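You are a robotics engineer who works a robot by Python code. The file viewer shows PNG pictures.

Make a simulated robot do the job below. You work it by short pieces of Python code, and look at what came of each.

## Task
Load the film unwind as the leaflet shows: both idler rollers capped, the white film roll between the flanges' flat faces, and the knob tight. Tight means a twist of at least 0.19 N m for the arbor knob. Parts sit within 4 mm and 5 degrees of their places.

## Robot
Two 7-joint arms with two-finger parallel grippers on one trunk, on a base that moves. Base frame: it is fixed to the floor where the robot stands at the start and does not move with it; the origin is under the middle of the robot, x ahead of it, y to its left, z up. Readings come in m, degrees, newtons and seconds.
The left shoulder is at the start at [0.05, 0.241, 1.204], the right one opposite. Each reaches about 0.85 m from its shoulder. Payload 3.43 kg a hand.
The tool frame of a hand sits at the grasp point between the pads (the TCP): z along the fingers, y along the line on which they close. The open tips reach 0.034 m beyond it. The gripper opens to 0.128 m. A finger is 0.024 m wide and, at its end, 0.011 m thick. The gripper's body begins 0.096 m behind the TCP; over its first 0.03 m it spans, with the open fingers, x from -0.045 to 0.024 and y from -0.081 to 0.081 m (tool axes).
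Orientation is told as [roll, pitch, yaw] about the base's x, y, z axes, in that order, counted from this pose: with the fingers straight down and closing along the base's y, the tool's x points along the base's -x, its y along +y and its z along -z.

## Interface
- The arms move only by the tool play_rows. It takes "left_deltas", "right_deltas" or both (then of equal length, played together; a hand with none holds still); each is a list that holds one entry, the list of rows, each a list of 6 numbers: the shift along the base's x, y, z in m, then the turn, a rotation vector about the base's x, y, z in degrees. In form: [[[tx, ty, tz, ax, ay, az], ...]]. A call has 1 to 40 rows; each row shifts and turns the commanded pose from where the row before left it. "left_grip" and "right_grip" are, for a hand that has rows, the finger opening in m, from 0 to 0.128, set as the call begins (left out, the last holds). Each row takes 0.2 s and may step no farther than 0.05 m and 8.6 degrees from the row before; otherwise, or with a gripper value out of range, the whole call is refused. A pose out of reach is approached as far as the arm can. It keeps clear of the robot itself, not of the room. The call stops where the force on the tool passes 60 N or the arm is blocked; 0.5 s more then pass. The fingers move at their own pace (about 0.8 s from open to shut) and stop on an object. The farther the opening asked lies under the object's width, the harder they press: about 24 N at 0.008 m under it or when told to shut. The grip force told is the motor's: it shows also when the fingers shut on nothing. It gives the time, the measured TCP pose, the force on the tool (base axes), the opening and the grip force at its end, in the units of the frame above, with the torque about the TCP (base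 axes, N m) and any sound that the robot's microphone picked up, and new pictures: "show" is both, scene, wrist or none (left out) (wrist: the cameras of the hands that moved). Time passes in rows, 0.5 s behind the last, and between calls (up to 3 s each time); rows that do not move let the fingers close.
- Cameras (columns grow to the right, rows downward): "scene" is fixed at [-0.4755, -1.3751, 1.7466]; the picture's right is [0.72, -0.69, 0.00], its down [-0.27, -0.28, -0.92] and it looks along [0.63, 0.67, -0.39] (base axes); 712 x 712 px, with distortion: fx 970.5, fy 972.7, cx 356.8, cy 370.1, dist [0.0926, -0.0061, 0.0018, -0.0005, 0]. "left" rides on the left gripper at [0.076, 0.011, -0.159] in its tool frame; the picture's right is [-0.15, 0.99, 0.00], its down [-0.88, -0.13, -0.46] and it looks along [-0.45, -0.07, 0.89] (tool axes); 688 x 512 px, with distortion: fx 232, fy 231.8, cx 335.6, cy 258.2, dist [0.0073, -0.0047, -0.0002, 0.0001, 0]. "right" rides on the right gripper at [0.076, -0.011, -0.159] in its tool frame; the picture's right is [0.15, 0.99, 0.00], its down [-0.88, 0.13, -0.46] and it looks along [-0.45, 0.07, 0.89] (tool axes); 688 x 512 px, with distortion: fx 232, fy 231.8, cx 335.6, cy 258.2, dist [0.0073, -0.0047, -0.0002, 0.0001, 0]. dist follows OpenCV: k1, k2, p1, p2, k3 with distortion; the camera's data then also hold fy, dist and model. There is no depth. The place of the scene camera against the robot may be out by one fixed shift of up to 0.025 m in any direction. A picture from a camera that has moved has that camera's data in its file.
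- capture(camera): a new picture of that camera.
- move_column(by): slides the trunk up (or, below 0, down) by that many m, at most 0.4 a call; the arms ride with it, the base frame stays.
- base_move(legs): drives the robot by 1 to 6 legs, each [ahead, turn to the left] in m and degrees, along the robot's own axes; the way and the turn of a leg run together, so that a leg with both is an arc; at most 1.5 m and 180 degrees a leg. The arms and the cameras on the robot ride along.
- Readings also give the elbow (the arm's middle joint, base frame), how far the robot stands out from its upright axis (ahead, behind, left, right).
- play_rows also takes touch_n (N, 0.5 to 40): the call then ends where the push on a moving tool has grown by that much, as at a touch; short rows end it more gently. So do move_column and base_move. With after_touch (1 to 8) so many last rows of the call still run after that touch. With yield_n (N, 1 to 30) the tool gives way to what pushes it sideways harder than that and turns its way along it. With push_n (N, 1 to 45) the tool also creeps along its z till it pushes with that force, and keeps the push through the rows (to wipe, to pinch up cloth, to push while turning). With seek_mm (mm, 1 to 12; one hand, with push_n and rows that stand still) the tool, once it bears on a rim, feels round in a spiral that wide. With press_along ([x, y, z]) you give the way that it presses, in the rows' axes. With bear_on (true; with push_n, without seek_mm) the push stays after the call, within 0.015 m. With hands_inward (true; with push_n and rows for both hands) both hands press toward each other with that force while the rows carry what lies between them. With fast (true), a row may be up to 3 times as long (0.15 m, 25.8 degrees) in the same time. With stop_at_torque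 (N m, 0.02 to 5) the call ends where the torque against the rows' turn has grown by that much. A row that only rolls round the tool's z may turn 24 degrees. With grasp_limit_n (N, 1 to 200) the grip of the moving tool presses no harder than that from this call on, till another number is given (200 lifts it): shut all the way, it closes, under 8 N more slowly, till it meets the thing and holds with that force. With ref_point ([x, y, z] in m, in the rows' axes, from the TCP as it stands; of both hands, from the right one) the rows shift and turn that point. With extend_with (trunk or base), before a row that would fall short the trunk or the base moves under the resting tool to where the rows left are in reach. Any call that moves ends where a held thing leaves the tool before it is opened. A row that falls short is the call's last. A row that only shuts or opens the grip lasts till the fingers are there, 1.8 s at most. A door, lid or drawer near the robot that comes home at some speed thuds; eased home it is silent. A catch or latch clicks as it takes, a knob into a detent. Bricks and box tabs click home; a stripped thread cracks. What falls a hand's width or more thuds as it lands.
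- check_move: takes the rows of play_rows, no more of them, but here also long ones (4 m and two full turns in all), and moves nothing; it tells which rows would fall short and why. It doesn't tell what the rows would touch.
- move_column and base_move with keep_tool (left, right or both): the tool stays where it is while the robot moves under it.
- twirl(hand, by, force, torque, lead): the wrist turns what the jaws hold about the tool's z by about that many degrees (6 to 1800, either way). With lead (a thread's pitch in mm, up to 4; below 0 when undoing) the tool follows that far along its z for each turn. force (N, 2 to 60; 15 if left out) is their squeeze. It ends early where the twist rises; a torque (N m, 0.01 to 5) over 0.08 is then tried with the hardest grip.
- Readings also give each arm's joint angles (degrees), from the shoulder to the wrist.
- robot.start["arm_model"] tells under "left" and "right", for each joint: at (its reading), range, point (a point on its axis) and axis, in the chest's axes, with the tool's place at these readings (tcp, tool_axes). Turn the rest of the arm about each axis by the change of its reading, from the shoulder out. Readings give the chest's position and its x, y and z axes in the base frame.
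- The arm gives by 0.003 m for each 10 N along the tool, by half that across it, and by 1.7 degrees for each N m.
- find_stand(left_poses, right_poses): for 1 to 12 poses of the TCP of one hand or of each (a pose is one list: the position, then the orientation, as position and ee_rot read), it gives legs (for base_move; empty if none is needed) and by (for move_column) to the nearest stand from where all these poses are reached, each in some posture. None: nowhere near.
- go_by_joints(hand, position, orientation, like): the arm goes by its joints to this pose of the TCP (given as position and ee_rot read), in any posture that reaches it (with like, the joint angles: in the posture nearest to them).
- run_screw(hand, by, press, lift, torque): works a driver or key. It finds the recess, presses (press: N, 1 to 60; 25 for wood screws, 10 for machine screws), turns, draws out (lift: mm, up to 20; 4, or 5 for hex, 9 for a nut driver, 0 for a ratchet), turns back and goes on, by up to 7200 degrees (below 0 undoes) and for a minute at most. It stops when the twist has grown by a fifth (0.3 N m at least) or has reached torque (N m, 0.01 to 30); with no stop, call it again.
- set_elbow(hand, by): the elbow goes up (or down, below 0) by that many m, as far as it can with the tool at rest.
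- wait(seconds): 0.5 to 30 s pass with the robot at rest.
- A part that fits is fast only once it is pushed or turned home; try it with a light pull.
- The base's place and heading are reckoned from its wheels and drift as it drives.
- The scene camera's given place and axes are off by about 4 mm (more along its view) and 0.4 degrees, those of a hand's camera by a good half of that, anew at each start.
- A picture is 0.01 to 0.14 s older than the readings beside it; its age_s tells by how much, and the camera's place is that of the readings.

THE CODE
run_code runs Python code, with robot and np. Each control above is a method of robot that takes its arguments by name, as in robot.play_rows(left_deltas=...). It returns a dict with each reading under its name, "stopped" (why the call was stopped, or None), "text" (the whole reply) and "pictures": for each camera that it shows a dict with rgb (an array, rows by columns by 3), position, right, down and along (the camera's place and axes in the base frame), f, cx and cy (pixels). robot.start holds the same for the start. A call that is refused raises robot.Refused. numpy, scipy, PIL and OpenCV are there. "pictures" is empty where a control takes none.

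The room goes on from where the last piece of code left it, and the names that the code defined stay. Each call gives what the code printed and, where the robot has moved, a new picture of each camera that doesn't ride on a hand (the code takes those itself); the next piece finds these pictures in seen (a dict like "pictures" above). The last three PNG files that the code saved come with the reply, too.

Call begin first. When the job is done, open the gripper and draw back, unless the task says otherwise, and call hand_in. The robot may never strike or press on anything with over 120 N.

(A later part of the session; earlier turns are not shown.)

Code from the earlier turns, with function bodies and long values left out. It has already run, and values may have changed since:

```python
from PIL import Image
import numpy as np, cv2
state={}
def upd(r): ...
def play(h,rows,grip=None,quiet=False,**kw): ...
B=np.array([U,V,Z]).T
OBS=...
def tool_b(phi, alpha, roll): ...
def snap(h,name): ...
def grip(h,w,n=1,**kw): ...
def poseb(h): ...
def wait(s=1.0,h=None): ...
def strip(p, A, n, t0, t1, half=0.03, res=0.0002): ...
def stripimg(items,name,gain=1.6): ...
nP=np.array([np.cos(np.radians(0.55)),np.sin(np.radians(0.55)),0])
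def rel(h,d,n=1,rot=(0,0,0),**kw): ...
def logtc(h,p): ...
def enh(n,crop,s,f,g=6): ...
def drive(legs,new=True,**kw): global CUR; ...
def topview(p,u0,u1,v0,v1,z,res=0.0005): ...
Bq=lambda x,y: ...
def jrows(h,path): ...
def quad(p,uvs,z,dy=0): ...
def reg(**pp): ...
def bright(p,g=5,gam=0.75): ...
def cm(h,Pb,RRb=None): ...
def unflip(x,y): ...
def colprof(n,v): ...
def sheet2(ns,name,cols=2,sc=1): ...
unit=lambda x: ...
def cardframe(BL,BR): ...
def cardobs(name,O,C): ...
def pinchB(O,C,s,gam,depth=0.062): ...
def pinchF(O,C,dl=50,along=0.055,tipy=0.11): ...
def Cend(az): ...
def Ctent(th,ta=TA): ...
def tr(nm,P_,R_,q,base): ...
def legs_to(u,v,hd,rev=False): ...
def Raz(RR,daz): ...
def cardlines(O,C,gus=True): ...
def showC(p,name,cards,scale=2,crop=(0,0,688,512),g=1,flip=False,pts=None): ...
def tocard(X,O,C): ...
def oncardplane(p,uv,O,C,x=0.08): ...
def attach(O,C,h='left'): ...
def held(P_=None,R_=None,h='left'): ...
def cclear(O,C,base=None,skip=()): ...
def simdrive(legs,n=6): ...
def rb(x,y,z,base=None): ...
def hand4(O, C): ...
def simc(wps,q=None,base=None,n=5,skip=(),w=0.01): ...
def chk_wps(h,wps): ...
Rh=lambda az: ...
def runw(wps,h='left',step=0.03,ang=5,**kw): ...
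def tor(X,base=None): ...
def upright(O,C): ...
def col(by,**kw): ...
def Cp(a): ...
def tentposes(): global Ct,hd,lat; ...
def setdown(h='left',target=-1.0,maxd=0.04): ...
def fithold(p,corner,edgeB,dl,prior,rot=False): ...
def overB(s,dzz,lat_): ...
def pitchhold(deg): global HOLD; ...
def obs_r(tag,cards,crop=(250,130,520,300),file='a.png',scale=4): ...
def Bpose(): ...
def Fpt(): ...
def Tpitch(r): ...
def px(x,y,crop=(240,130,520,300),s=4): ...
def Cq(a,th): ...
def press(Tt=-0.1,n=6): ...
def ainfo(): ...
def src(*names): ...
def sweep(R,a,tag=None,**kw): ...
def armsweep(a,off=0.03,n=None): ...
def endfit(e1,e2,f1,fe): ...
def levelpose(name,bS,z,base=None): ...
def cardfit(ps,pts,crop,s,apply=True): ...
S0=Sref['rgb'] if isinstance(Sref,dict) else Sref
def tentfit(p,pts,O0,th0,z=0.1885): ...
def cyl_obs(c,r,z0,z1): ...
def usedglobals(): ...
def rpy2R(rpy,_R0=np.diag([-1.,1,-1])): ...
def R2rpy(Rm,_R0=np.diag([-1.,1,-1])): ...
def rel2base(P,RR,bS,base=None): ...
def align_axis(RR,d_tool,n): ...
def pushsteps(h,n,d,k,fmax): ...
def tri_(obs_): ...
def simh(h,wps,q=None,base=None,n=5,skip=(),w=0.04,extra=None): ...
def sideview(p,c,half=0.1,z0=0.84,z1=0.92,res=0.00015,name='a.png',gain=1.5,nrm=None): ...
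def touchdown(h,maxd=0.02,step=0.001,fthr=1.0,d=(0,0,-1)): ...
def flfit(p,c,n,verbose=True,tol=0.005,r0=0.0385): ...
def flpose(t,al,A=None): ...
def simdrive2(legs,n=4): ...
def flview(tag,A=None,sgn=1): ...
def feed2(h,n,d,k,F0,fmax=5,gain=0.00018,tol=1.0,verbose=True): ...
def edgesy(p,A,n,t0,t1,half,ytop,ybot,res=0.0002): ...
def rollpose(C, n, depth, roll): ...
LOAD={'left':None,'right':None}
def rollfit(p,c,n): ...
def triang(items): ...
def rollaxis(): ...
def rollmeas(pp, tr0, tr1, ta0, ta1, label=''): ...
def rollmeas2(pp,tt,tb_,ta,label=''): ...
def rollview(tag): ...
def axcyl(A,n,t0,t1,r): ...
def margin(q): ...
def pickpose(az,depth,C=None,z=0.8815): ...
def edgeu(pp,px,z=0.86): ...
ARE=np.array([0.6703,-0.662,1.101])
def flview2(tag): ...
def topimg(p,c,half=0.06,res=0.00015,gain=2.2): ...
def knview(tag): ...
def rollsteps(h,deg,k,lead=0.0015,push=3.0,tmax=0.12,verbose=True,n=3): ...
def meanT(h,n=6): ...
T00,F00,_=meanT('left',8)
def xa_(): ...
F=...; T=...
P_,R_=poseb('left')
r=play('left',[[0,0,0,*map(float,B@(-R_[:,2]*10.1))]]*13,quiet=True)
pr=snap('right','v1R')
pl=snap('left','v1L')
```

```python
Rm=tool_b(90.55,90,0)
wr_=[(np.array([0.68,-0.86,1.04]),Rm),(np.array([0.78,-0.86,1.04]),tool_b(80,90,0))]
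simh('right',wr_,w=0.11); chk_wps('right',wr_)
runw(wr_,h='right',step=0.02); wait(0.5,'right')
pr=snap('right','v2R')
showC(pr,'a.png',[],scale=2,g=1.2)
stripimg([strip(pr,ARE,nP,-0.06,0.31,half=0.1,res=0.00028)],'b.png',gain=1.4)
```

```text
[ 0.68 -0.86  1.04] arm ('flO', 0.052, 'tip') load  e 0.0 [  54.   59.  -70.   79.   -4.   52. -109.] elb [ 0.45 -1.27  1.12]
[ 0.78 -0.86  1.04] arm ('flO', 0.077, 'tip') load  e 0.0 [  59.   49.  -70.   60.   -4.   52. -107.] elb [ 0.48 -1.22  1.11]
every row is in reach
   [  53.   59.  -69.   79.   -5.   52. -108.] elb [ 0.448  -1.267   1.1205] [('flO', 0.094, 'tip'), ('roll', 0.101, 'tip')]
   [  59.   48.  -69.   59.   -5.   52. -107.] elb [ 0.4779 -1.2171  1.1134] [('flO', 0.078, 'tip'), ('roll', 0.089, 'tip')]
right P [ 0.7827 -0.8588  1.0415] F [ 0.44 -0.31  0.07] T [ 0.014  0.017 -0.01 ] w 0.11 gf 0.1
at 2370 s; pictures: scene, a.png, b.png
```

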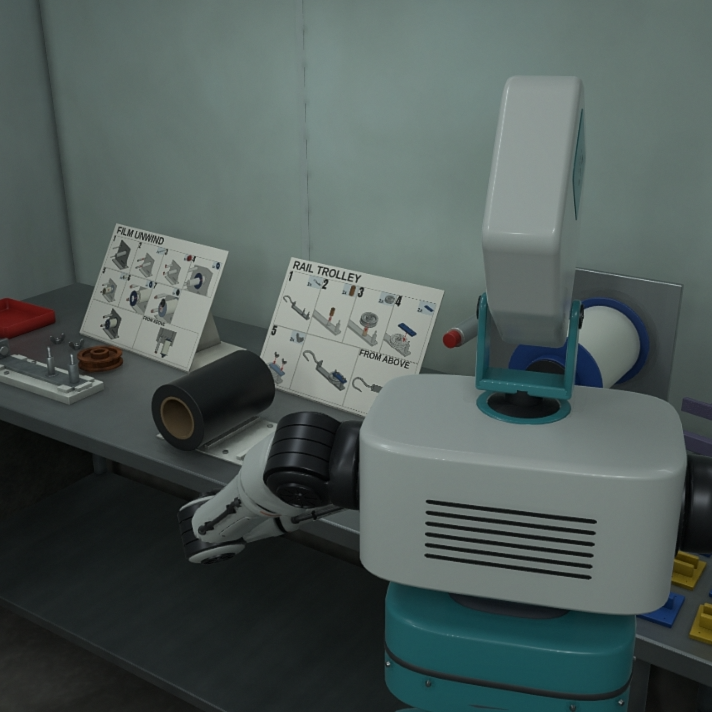

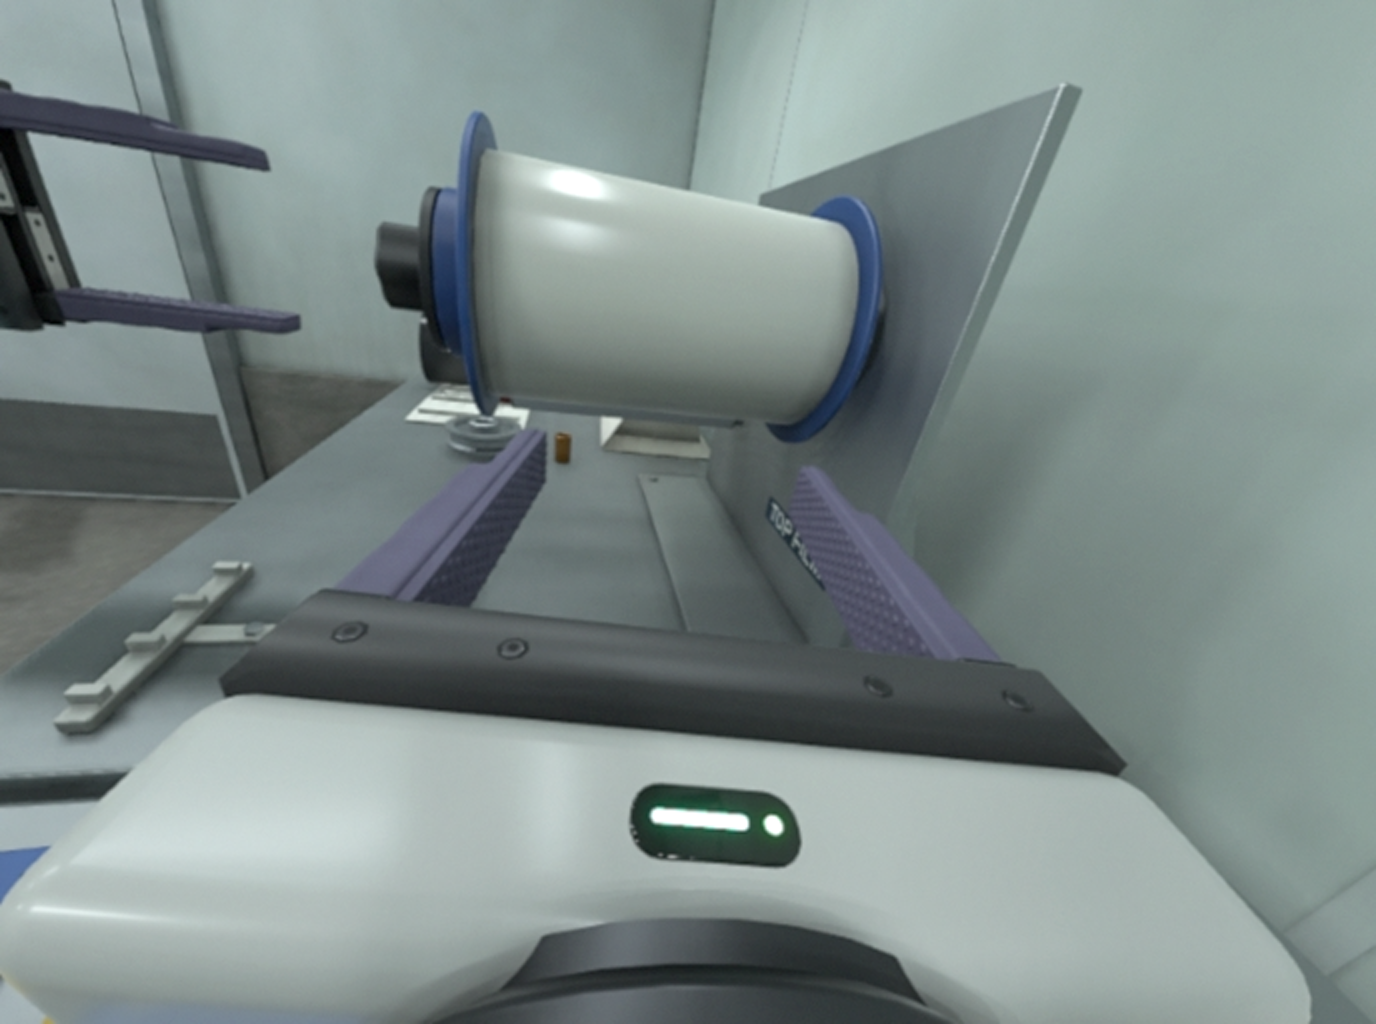

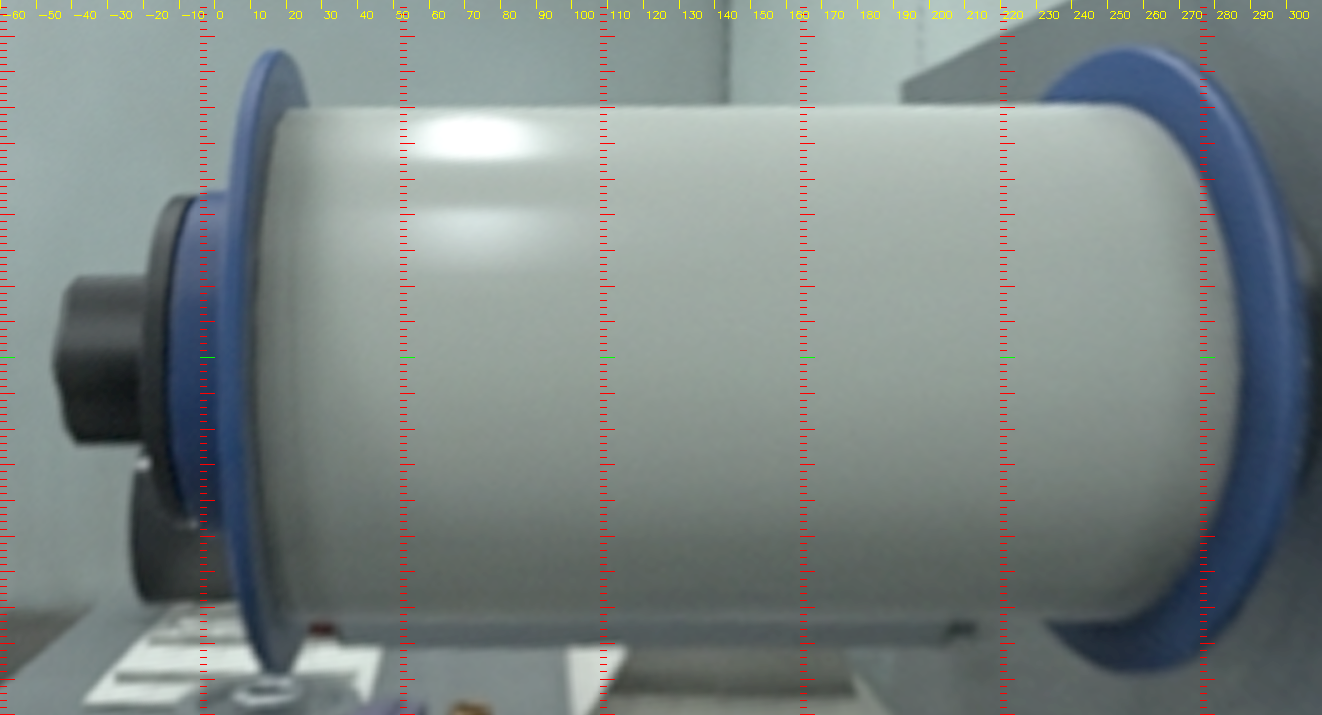

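```python
wr_=[(np.array([0.70,-0.92,1.07]),tool_b(85,90,0)),(np.array([0.60,-0.99,1.11]),tool_b(78,90,0))]
simh('right',wr_,w=0.11); chk_wps('right',wr_)
runw(wr_,h='right',step=0.03)
grip('right',0.128); grip('left',0.128)
legs=[[-0.42,0]]; simdrive2(legs,3)
r=drive(legs)
wait(1)
ps=snap('scene','fin1')
Image.fromarray(np.hstack([S0,ps['rgb']])).save('a.png')
```

```text
[ 0.7  -0.92  1.07] arm ('flO', 0.085, 'tip') load  e 0.0 [  53.   67.  -67.   81.   -1.   53. -107.] elb [ 0.43 -1.3   1.14]
[ 0.6  -0.99  1.11] arm ('flO', 0.152, 'tip') load  e 0.0 [  44.   97.  -70.  112.   22.   46. -126.] elb [ 0.33 -1.37  1.24]
every row is in reach
   [  52.   68.  -67.   82.   -1.   52. -108.] elb [ 0.4238 -1.3037  1.1468] [('flO', 0.139, 'tip'), ('table', 0.158, 'wrist')]
   [  40.   97.  -65.  112.   23.   46. -127.] elb [ 0.3279 -1.3718  1.24  ] [('table', 0.201, 'wrist'), ('flO', 0.218, 'tip')]
right p [0.7913, -0.798, 1.1106] rot [149.8, 89.8, 60.4] F [-0.4, 0.3, -0.6] T [0.01, 0.02, 0.02] w 0.1283 gf 0.0 J [39.9, 96.5, -65.4, 111.8, 22.7, 45.8, -126.9]
  | right joints allow a turn about the tool's z of: [330.0, -50.0] | stops so far: 2
left p [0.6391, -0.4689, 1.1009] rot [89.9, 1.1, -77.2] F [-0.5, 0.3, 1.1] T [0.01, 0.0, 0.01] w 0.1282 gf 0.1 J [32.2, 40.2, -59.5, 135.4, -26.6, -57.8, -23.3]
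  | left joints allow a turn about the tool's z of: [220.0, -150.0] | stops so far: 2
[-0.04 -0.92 21.16]  | l knobM 0.21 tip | r table 0.20 wrist
[-0.17 -0.98 21.16]  | l table 0.31 body | r table 0.22 box
[-0.3  -1.03 21.16]  | l table 0.42 body | r table 0.28 body
stand 99 [-0.3147 -1.0301 20.935   1.221 ] None  [0.528, 0.28, 0.498, 0.608]
left P [ 0.1216 -0.7905  1.1004] F [0.01 0.14 0.07] T [ 0.025 -0.026 -0.04 ] w 0.1282 gf 0.1 
right P [ 0.199  -1.1464  1.1089] F [-0.08 -0.2  -0.04] T [0.012 0.008 0.02 ] w 0.1283 gf 0.1
at 2378 s; pictures: scene, a.png
```

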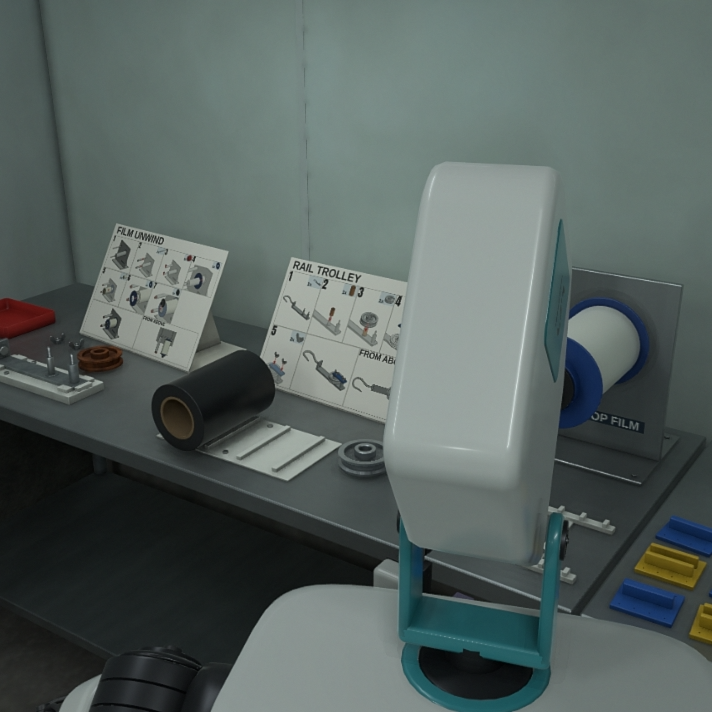

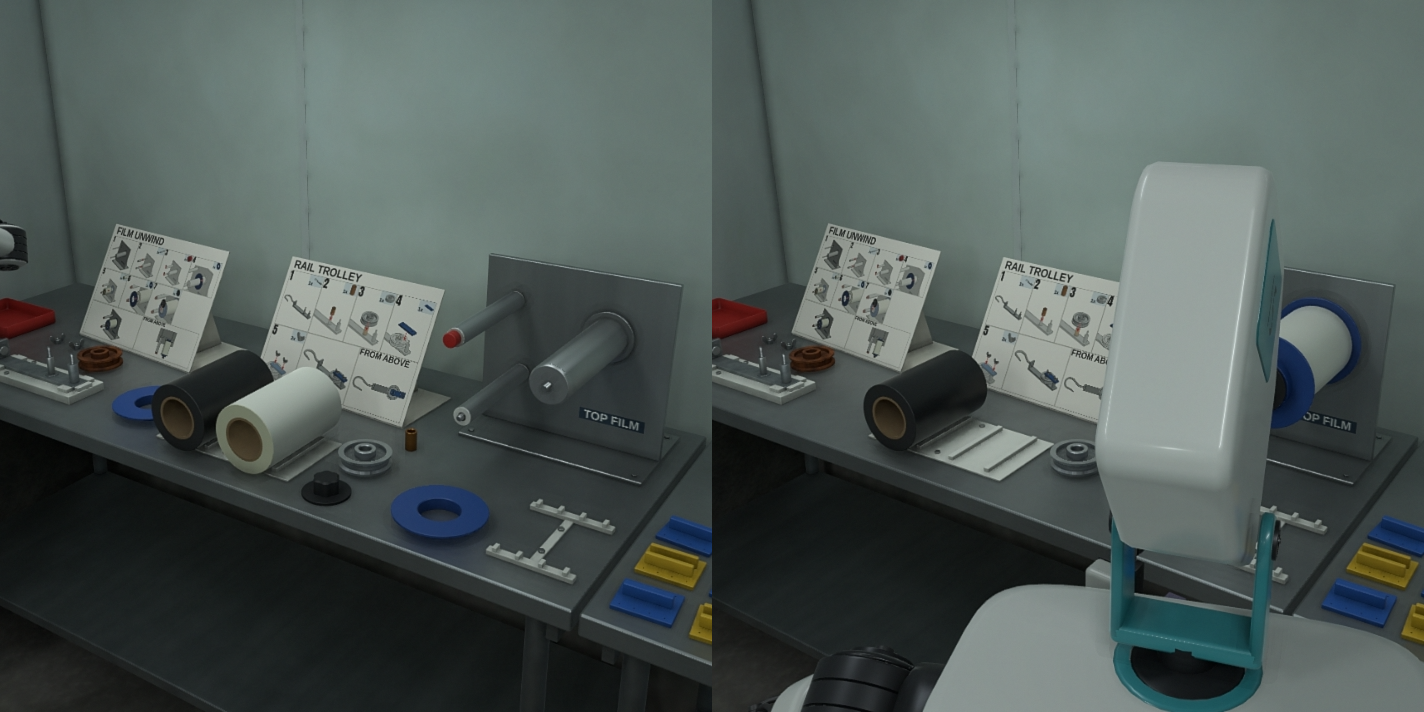

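```python
pl=snap('left','fin2L')
col(-0.33); wait(2)
ps=snap('scene','fin2')
im=cv2.resize(ps['rgb'][230:520,380:712],None,fx=3,fy=3,interpolation=cv2.INTER_CUBIC); Image.fromarray(np.clip(im*1.4,0,255).astype(np.uint8)).save('a.png')
showC(pl,'b.png',[],scale=4,crop=(220,110,460,290),g=1.2)
```

```text
col [-0.3146 -1.0308 20.935   0.8914]  
left P [ 0.1212 -0.7905  0.7699] F [ 0.04 -0.08 -0.16] T [-0.036 -0.023  0.   ] w 0.1282 gf 0.0 
right P [ 0.1998 -1.1457  0.78  ] F [0.04 0.17 0.03] T [0.033 0.054 0.05 ] w 0.1283 gf 0.0
at 2385 s; pictures: scene, a.png, b.png
```

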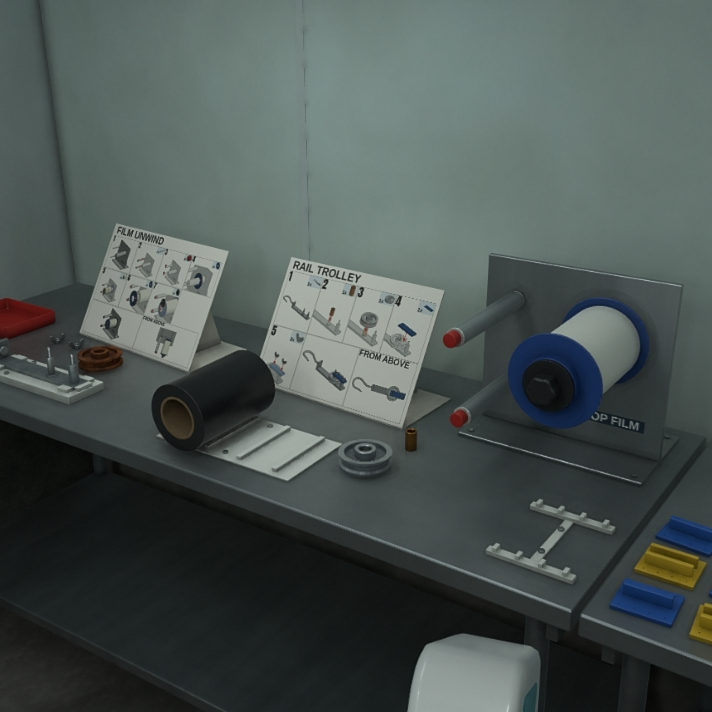

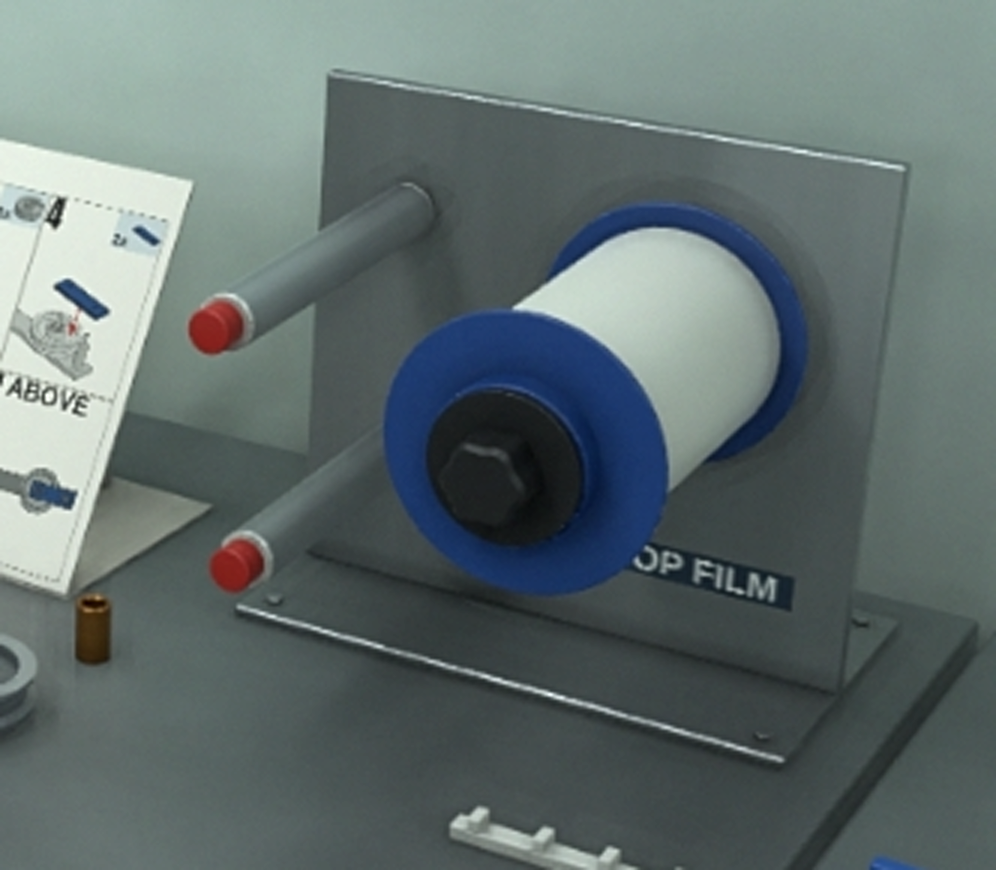

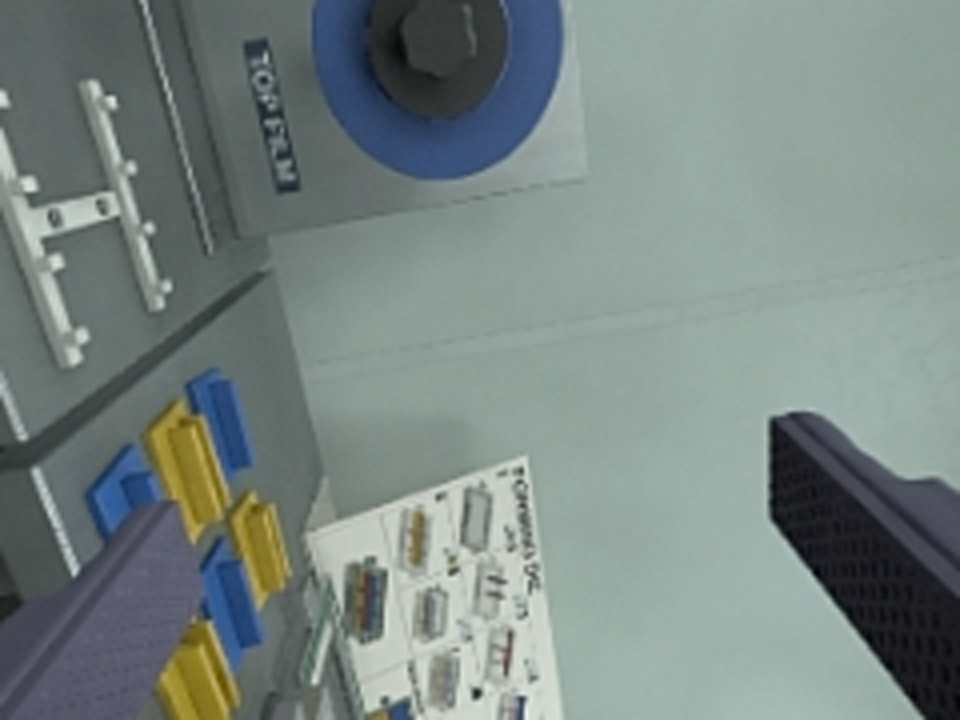

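Request:
hand_in()

```text
Handed in.
```

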